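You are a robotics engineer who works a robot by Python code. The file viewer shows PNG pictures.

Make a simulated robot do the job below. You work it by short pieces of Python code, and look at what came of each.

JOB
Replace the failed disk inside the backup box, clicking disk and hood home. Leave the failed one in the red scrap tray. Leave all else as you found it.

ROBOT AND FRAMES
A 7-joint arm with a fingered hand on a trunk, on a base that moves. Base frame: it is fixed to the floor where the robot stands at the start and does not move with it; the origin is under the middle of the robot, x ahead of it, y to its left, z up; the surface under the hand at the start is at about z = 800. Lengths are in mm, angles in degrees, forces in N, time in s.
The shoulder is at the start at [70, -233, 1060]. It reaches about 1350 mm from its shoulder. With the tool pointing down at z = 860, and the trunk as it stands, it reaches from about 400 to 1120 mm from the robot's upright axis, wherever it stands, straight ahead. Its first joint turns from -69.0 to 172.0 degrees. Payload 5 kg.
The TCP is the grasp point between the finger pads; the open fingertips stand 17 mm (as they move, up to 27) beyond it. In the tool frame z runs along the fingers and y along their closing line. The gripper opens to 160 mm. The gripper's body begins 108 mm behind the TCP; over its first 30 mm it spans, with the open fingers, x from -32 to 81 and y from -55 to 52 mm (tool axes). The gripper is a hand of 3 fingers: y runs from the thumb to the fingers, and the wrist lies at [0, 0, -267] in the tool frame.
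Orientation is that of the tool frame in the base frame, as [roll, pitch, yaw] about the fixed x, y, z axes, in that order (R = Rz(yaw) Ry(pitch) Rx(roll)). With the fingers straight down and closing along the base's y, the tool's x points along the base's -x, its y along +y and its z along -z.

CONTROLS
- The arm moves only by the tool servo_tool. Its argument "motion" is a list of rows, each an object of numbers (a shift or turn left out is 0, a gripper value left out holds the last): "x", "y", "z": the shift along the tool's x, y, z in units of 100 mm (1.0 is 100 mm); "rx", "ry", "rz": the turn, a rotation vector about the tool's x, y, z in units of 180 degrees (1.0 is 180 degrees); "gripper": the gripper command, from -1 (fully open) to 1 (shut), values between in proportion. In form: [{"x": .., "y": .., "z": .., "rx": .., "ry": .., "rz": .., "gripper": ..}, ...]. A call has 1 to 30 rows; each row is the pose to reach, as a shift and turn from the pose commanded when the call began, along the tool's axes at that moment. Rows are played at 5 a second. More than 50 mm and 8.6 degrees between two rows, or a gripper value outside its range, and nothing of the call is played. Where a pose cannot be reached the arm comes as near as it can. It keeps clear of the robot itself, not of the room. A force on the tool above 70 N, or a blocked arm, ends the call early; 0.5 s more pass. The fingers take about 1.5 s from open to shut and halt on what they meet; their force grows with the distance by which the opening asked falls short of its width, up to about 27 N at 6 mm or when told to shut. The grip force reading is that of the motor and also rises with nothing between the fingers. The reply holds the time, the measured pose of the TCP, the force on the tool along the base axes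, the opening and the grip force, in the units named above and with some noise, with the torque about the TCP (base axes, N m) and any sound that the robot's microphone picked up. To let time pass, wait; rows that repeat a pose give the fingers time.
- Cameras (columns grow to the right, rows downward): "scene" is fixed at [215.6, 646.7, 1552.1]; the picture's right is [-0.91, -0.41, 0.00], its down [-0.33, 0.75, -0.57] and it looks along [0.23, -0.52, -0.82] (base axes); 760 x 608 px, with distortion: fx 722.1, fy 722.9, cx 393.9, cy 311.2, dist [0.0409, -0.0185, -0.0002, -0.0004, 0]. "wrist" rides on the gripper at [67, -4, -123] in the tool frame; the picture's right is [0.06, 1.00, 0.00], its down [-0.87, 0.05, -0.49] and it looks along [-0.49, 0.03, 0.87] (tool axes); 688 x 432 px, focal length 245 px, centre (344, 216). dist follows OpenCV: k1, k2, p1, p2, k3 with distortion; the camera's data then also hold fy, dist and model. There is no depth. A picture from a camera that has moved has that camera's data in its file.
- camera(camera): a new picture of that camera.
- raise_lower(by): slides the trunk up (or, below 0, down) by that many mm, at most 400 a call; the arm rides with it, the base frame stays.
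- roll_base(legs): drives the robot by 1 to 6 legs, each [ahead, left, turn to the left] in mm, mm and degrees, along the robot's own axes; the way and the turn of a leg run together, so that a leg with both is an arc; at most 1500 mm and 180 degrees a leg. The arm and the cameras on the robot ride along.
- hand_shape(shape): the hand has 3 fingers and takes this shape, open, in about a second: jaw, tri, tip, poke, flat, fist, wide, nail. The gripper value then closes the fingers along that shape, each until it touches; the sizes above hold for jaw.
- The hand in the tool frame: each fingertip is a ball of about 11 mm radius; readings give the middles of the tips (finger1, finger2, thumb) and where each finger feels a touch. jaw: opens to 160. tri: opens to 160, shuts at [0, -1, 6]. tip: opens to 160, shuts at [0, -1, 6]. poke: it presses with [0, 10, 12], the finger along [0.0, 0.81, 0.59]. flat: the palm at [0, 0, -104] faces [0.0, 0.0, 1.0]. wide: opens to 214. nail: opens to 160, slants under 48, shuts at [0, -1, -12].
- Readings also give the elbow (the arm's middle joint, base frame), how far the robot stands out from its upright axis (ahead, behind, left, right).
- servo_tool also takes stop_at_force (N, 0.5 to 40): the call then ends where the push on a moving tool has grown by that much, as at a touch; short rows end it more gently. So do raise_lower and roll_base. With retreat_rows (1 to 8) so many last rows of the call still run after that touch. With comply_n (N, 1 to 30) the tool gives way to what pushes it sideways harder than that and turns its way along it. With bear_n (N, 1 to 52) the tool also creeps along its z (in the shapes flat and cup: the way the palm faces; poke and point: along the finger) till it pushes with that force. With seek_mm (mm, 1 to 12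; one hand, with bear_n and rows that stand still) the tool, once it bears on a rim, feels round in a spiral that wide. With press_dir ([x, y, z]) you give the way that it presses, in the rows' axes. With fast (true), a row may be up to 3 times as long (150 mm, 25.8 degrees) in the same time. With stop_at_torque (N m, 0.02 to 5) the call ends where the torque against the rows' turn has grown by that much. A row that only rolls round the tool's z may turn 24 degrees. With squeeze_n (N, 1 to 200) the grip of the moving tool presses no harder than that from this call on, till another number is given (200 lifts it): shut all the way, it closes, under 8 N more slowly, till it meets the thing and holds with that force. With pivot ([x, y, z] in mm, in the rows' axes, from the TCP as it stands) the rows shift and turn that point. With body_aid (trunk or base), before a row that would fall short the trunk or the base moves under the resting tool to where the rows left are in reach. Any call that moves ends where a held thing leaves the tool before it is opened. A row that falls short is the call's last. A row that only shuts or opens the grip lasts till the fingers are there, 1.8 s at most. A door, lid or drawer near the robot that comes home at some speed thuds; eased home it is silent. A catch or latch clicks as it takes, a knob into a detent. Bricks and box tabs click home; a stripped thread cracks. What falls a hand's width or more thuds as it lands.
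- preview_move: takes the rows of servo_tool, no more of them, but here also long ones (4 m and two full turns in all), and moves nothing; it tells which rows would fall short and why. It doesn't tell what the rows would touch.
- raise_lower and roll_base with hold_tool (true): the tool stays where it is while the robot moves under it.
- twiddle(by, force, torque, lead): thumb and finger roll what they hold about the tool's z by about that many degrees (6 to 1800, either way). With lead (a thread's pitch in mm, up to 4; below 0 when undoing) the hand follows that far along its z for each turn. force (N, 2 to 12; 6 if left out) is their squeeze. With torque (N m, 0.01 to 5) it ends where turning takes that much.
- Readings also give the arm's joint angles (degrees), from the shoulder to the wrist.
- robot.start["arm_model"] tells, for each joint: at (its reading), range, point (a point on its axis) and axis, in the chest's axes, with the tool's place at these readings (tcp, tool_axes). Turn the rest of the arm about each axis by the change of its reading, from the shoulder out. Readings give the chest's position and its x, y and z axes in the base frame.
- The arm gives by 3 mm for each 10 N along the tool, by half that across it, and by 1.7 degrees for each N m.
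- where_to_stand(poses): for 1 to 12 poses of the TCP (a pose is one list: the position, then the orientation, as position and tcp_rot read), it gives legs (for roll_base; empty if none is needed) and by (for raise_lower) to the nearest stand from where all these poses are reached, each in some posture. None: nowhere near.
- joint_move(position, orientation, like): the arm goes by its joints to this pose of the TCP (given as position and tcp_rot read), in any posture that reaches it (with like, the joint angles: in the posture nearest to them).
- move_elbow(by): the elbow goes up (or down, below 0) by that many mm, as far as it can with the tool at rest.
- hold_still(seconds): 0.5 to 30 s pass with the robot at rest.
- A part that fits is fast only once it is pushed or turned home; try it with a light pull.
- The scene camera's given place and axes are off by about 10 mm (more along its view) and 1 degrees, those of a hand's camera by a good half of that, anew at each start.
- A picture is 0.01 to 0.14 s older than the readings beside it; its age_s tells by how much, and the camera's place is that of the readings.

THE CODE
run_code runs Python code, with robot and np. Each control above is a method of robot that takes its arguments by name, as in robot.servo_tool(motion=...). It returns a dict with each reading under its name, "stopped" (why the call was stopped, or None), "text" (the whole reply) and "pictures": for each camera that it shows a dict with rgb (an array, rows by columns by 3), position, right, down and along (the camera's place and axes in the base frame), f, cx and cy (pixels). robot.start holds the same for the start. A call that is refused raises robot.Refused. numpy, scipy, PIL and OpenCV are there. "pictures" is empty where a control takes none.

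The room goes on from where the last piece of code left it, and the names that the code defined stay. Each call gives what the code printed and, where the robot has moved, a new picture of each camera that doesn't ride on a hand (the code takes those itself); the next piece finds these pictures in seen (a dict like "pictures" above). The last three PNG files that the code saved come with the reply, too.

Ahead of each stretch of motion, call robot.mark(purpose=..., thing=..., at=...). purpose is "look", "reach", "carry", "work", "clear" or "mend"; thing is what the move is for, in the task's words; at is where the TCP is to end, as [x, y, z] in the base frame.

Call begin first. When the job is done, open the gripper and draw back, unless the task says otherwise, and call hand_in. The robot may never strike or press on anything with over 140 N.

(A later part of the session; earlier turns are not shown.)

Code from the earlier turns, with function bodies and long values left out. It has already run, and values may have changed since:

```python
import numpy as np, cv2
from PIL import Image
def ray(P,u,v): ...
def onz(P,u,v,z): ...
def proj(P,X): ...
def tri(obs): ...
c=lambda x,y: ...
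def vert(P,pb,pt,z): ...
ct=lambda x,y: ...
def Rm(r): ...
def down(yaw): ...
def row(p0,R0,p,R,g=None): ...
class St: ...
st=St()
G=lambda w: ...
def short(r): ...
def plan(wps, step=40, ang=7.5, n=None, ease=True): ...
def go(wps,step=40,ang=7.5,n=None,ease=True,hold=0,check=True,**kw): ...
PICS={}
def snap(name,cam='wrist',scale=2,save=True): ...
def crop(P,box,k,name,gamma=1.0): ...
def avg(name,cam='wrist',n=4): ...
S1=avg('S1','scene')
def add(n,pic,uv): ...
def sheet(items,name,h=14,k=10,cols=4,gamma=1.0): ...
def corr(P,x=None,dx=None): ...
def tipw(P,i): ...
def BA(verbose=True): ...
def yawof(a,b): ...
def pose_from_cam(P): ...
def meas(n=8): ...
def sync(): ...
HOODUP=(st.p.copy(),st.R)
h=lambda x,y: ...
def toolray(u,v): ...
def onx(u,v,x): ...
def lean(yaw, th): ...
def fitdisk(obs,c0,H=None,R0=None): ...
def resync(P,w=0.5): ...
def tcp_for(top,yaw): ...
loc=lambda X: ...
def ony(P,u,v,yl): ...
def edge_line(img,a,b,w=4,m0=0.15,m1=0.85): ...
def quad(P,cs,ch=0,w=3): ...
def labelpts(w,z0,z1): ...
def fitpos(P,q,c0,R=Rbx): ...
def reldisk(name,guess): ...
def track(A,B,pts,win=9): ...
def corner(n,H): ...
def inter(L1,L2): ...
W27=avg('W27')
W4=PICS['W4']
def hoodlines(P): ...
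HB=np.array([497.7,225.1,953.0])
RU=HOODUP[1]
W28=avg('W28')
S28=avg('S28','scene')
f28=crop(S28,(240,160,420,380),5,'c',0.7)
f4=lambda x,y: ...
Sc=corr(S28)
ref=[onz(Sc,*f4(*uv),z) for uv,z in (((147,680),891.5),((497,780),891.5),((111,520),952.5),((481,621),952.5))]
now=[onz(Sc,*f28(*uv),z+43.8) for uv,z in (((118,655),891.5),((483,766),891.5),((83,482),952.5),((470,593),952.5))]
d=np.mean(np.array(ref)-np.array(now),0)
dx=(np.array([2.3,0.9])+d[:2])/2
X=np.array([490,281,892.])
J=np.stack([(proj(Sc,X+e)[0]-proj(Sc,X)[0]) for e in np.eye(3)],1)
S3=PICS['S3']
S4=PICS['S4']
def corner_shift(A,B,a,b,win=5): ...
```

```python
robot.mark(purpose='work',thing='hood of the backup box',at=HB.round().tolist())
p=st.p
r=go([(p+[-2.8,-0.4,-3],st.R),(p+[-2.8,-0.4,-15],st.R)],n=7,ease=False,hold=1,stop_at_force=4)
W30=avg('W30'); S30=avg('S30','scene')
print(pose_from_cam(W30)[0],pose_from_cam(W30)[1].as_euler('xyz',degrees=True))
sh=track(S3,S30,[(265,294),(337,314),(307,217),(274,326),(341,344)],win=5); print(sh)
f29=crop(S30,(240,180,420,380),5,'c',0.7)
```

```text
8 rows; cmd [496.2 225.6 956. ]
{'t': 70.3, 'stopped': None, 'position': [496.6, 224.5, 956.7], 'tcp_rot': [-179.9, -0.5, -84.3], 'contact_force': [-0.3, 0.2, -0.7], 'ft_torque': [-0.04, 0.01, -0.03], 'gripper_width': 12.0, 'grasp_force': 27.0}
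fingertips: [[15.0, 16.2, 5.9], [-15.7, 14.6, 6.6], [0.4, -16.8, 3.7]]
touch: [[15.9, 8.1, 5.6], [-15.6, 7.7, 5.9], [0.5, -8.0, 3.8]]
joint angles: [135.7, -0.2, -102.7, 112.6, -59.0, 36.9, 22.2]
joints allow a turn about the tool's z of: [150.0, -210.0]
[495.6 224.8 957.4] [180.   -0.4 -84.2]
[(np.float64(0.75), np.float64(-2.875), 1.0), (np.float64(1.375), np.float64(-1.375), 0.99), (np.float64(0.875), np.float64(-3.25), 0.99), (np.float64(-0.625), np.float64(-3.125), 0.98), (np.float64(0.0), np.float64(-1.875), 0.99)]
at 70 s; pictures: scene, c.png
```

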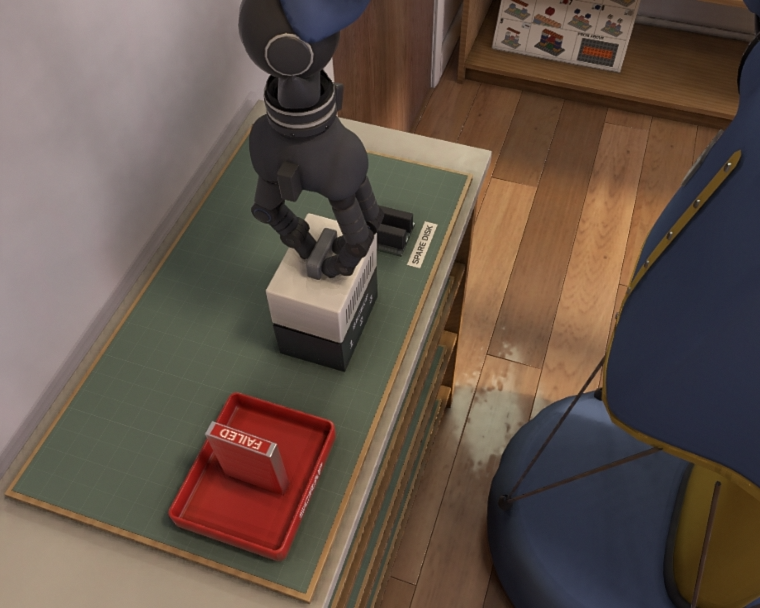

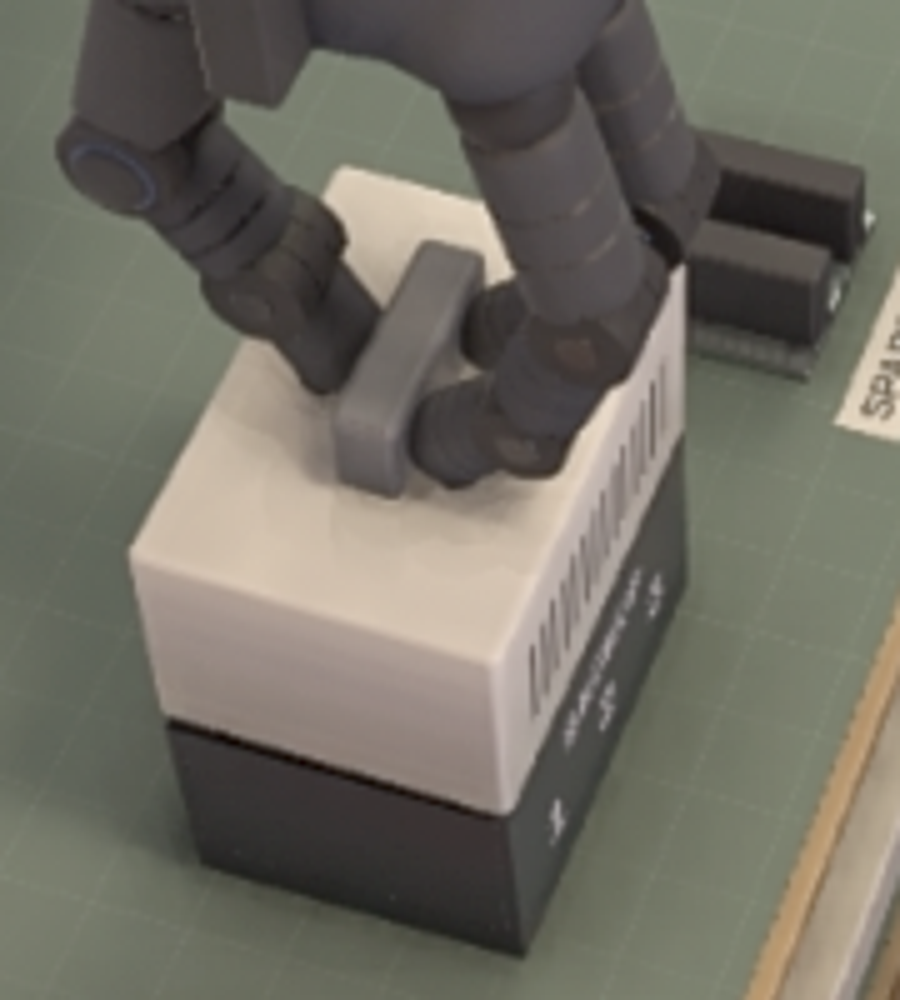

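```python
p=st.p
r=go([(p+[1.0,0.2,-3],st.R),(p+[1.0,0.2,-9],st.R)],n=6,ease=False,hold=2,stop_at_force=22)
W31=avg('W31'); S31=avg('S31','scene')
print(pose_from_cam(W31)[0],pose_from_cam(W31)[1].as_euler('xyz',degrees=True))
sh=track(S3,S31,[(265,294),(337,314),(307,217),(274,326),(341,344),(344,368)],win=5); print(sh)
f29=crop(S31,(240,180,420,380),5,'c',0.7)
```

```text
8 rows; cmd [497.2 225.8 947. ]
{'t': 72.1, 'stopped': None, 'position': [498.0, 224.6, 953.1], 'tcp_rot': [-180.0, -0.4, -84.3], 'contact_force': [4.1, -6.7, 10.0], 'ft_torque': [-0.02, 0.04, -0.03], 'gripper_width': 12.7, 'grasp_force': 27.0}
mean force: [4.4, -5.7, 9.45]
fingertips: [[15.4, 14.6, 6.2], [-15.7, 14.6, 6.6], [0.4, -16.8, 3.7]]
touch: [[14.5, 7.3, 6.4], [-14.6, 7.5, 6.1], [-0.4, -8.9, 4.2]]
joint angles: [135.3, -0.5, -102.9, 112.5, -59.1, 36.4, 22.3]
joints allow a turn about the tool's z of: [150.0, -210.0]
heard: snap
[495.8 225.  951.7] [180.   -0.4 -84.3]
[(np.float64(0.0), np.float64(0.0), 1.0), (np.float64(0.0), np.float64(0.125), 1.0), (np.float64(0.125), np.float64(0.0), 1.0), (np.float64(0.0), np.float64(-0.125), 0.99), (np.float64(0.0), np.float64(0.0), 1.0), (np.float64(0.0), np.float64(0.0), 1.0)]
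at 72 s; pictures: scene, c.png
```

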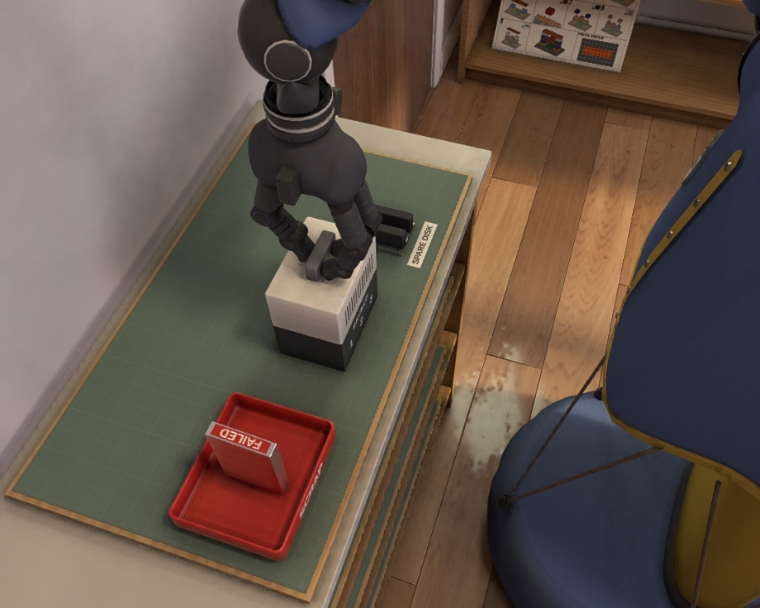

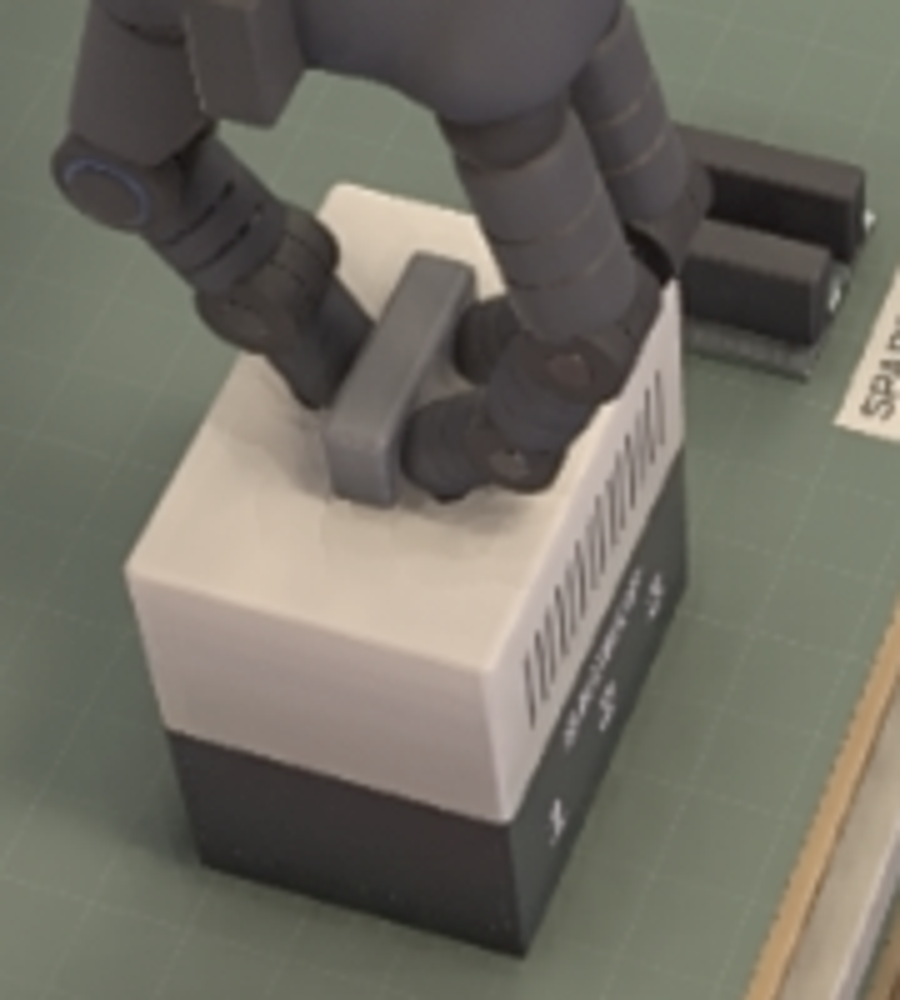

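```python
p=st.p
r=go([(p+[0.5,-0.8,6.0],st.R)],n=4,ease=False,hold=3)
S32=avg('S32','scene')
print(track(S3,S32,[(265,294),(337,314),(307,217),(274,326),(341,344),(344,368)],win=5))
```

```text
7 rows; cmd [497.7 225.  953. ]
{'t': 73.7, 'stopped': None, 'position': [498.1, 224.3, 953.6], 'tcp_rot': [-180.0, -0.4, -84.3], 'contact_force': [1.5, 1.8, -3.9], 'ft_torque': [-0.02, 0.08, 0.01], 'gripper_width': 12.6, 'grasp_force': 26.9}
mean force: [2.62, 0.7, -0.82]
fingertips: [[15.4, 14.6, 6.2], [-15.7, 14.6, 6.6], [0.4, -16.8, 3.7]]
touch: [[15.9, 6.4, 5.8], [-15.0, 8.0, 5.3], [-0.1, -9.4, 3.8]]
joint angles: [135.3, -0.3, -102.8, 112.6, -59.1, 36.4, 22.2]
joints allow a turn about the tool's z of: [150.0, -210.0]
[(np.float64(0.0), np.float64(0.0), 1.0), (np.float64(-0.125), np.float64(0.0), 1.0), (np.float64(0.125), np.float64(0.0), 1.0), (np.float64(0.0), np.float64(-0.125), 1.0), (np.float64(0.0), np.float64(0.0), 1.0), (np.float64(0.0), np.float64(0.0), 1.0)]
at 74 s; pictures: scene
```

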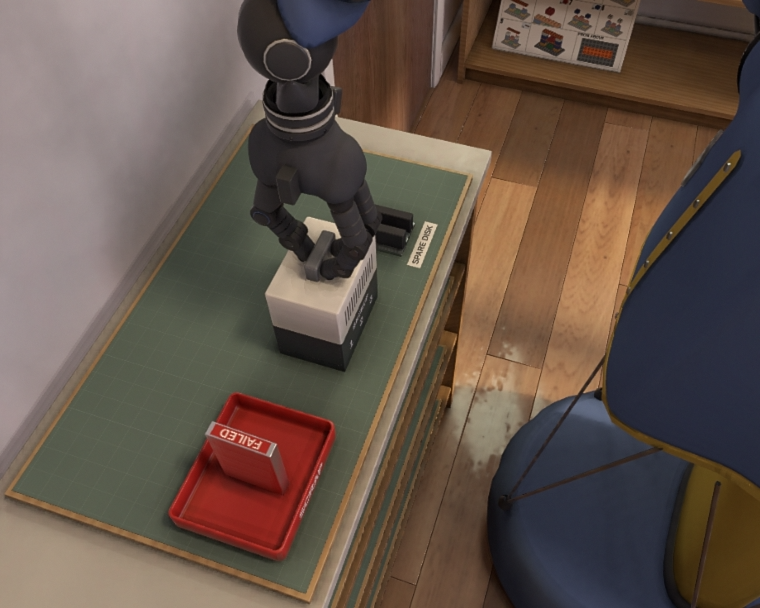

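```python
robot.mark(purpose='clear',thing='hood of the backup box',at=[540,130,1070])
r=robot.servo_tool(motion=[dict(gripper=G(45))]); st.g=G(45); st.last=r; short(r)
p=st.p
r=go([(p+[0,0,40],st.R,G(70)),([510,195,1045],st.R,G(120)),([545,120,1075],st.R,-1)],step=32,hold=1)
W33=avg('W33'); S33=avg('S33','scene')
print('box/hood',track(S1,S33,[(265,294),(337,314),(307,217),(274,326),(341,344),(344,368)],win=5))
print('tray',track(S1,S33,[(170,514),(283,556),(333,423),(234,394)],win=5),'stand',track(S1,S33,[(402,250),(410,222)],win=5))
f33=crop(S33,(150,170,460,570),3,'c',0.8)
Image.fromarray(W33['rgb']).resize((1376,864),Image.LANCZOS).save('a.png')
```

```text
{'t': 74.9, 'stopped': None, 'position': [497.6, 224.4, 953.3], 'tcp_rot': [-179.9, -0.4, -84.3], 'contact_force': [-0.1, 0.5, -0.9], 'ft_torque': [0.03, 0.01, 0.03], 'gripper_width': 44.4, 'grasp_force': 0.1}
mean force: [0.65, 0.6, -0.47]
fingertips: [[15.3, 32.1, 5.8], [-14.7, 31.9, 5.0], [-0.5, -34.2, 4.5]]
joint angles: [135.3, -0.3, -102.8, 112.7, -59.1, 36.4, 22.2]
joints allow a turn about the tool's z of: [150.0, -210.0]
8 rows; cmd [ 545.  120. 1075.]
{'t': 77.0, 'stopped': None, 'position': [542.6, 118.5, 1076.3], 'tcp_rot': [-179.8, -0.2, -84.4], 'contact_force': [0.2, 1.0, -0.1], 'ft_torque': [0.01, -0.02, 0.03], 'gripper_width': 152.9, 'grasp_force': 0.1}
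fingertips: [[15.2, 87.6, 6.6], [-15.7, 87.8, 7.4], [-0.2, -89.8, 5.0]]
joint angles: [144.3, 10.7, -106.0, 111.1, -64.0, 47.5, 8.1]
joints allow a turn about the tool's z of: [160.0, -200.0]
box/hood [(np.float64(0.0), np.float64(0.0), 1.0), (np.float64(-0.125), np.float64(0.0), 1.0), (np.float64(0.125), np.float64(0.0), 1.0), (np.float64(0.0), np.float64(-0.125), 0.99), (np.float64(0.0), np.float64(0.0), 1.0), (np.float64(0.0), np.float64(0.0), 1.0)]
tray [(np.float64(0.125), np.float64(0.0), 0.98), (np.float64(0.125), np.float64(0.0), 0.99), (np.float64(0.0), np.float64(0.0), 1.0), (np.float64(0.0), np.float64(0.0), 1.0)] stand [(np.float64(0.0), np.float64(-0.125), 0.99), (np.float64(0.0), np.float64(0.125), 1.0)]
at 77 s; pictures: scene, c.png, a.png
```

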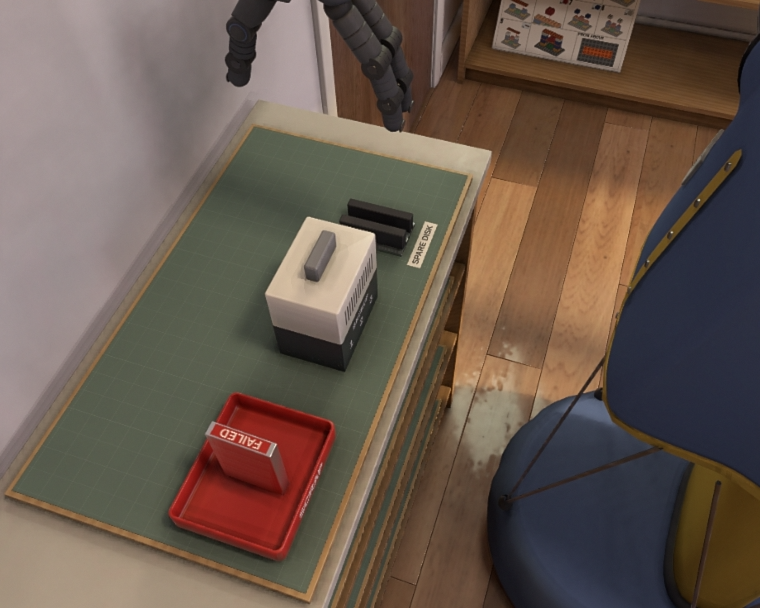

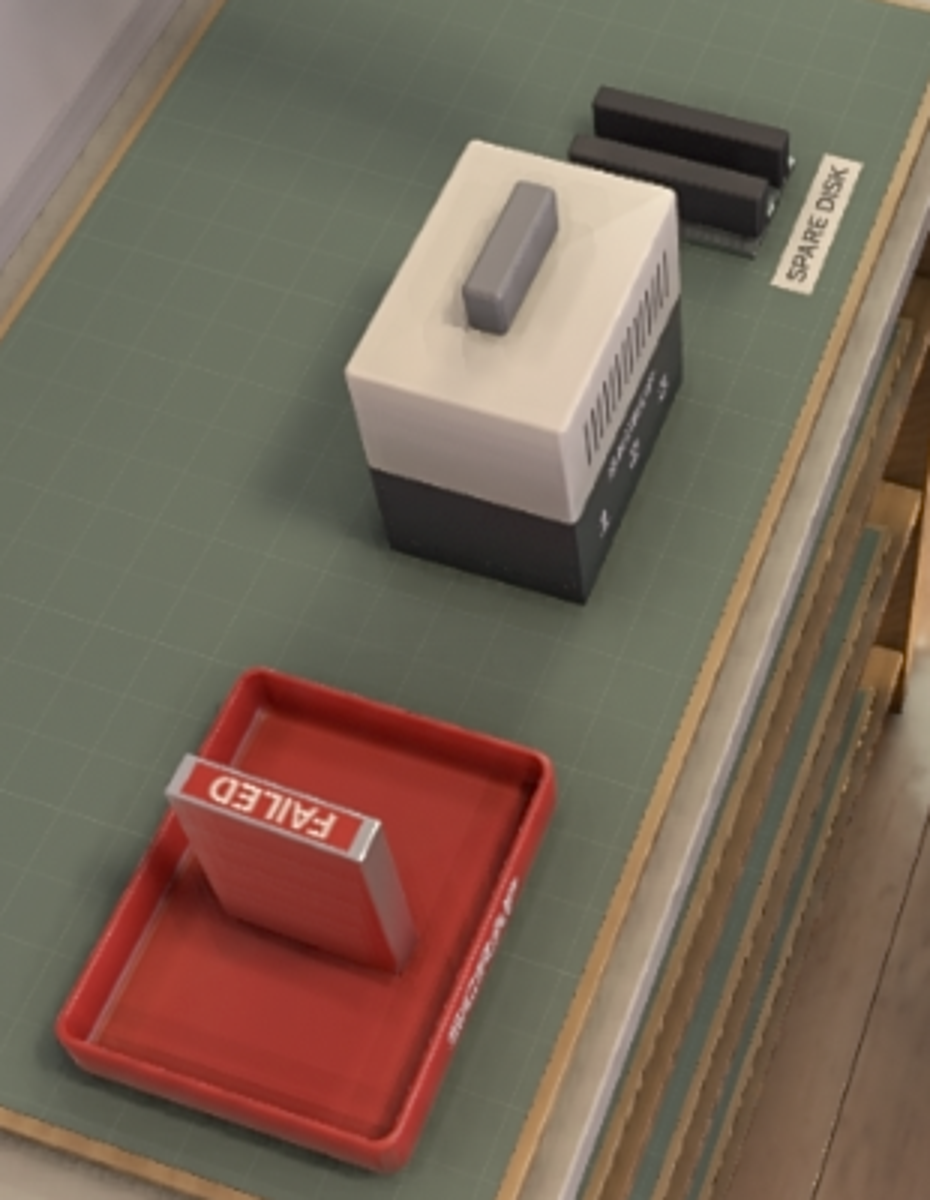

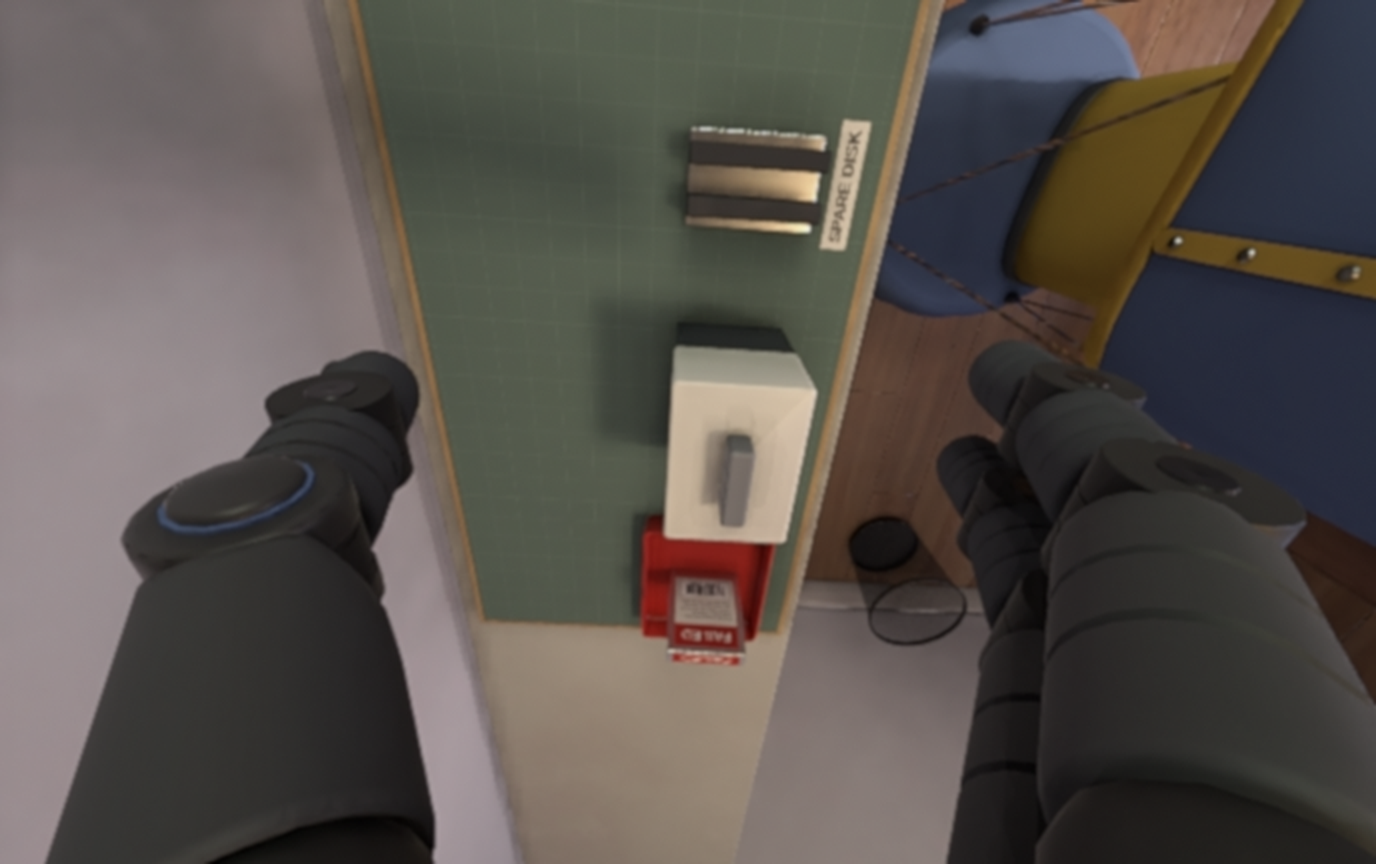

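Request:
hand_in()

```text
Handed in.
```

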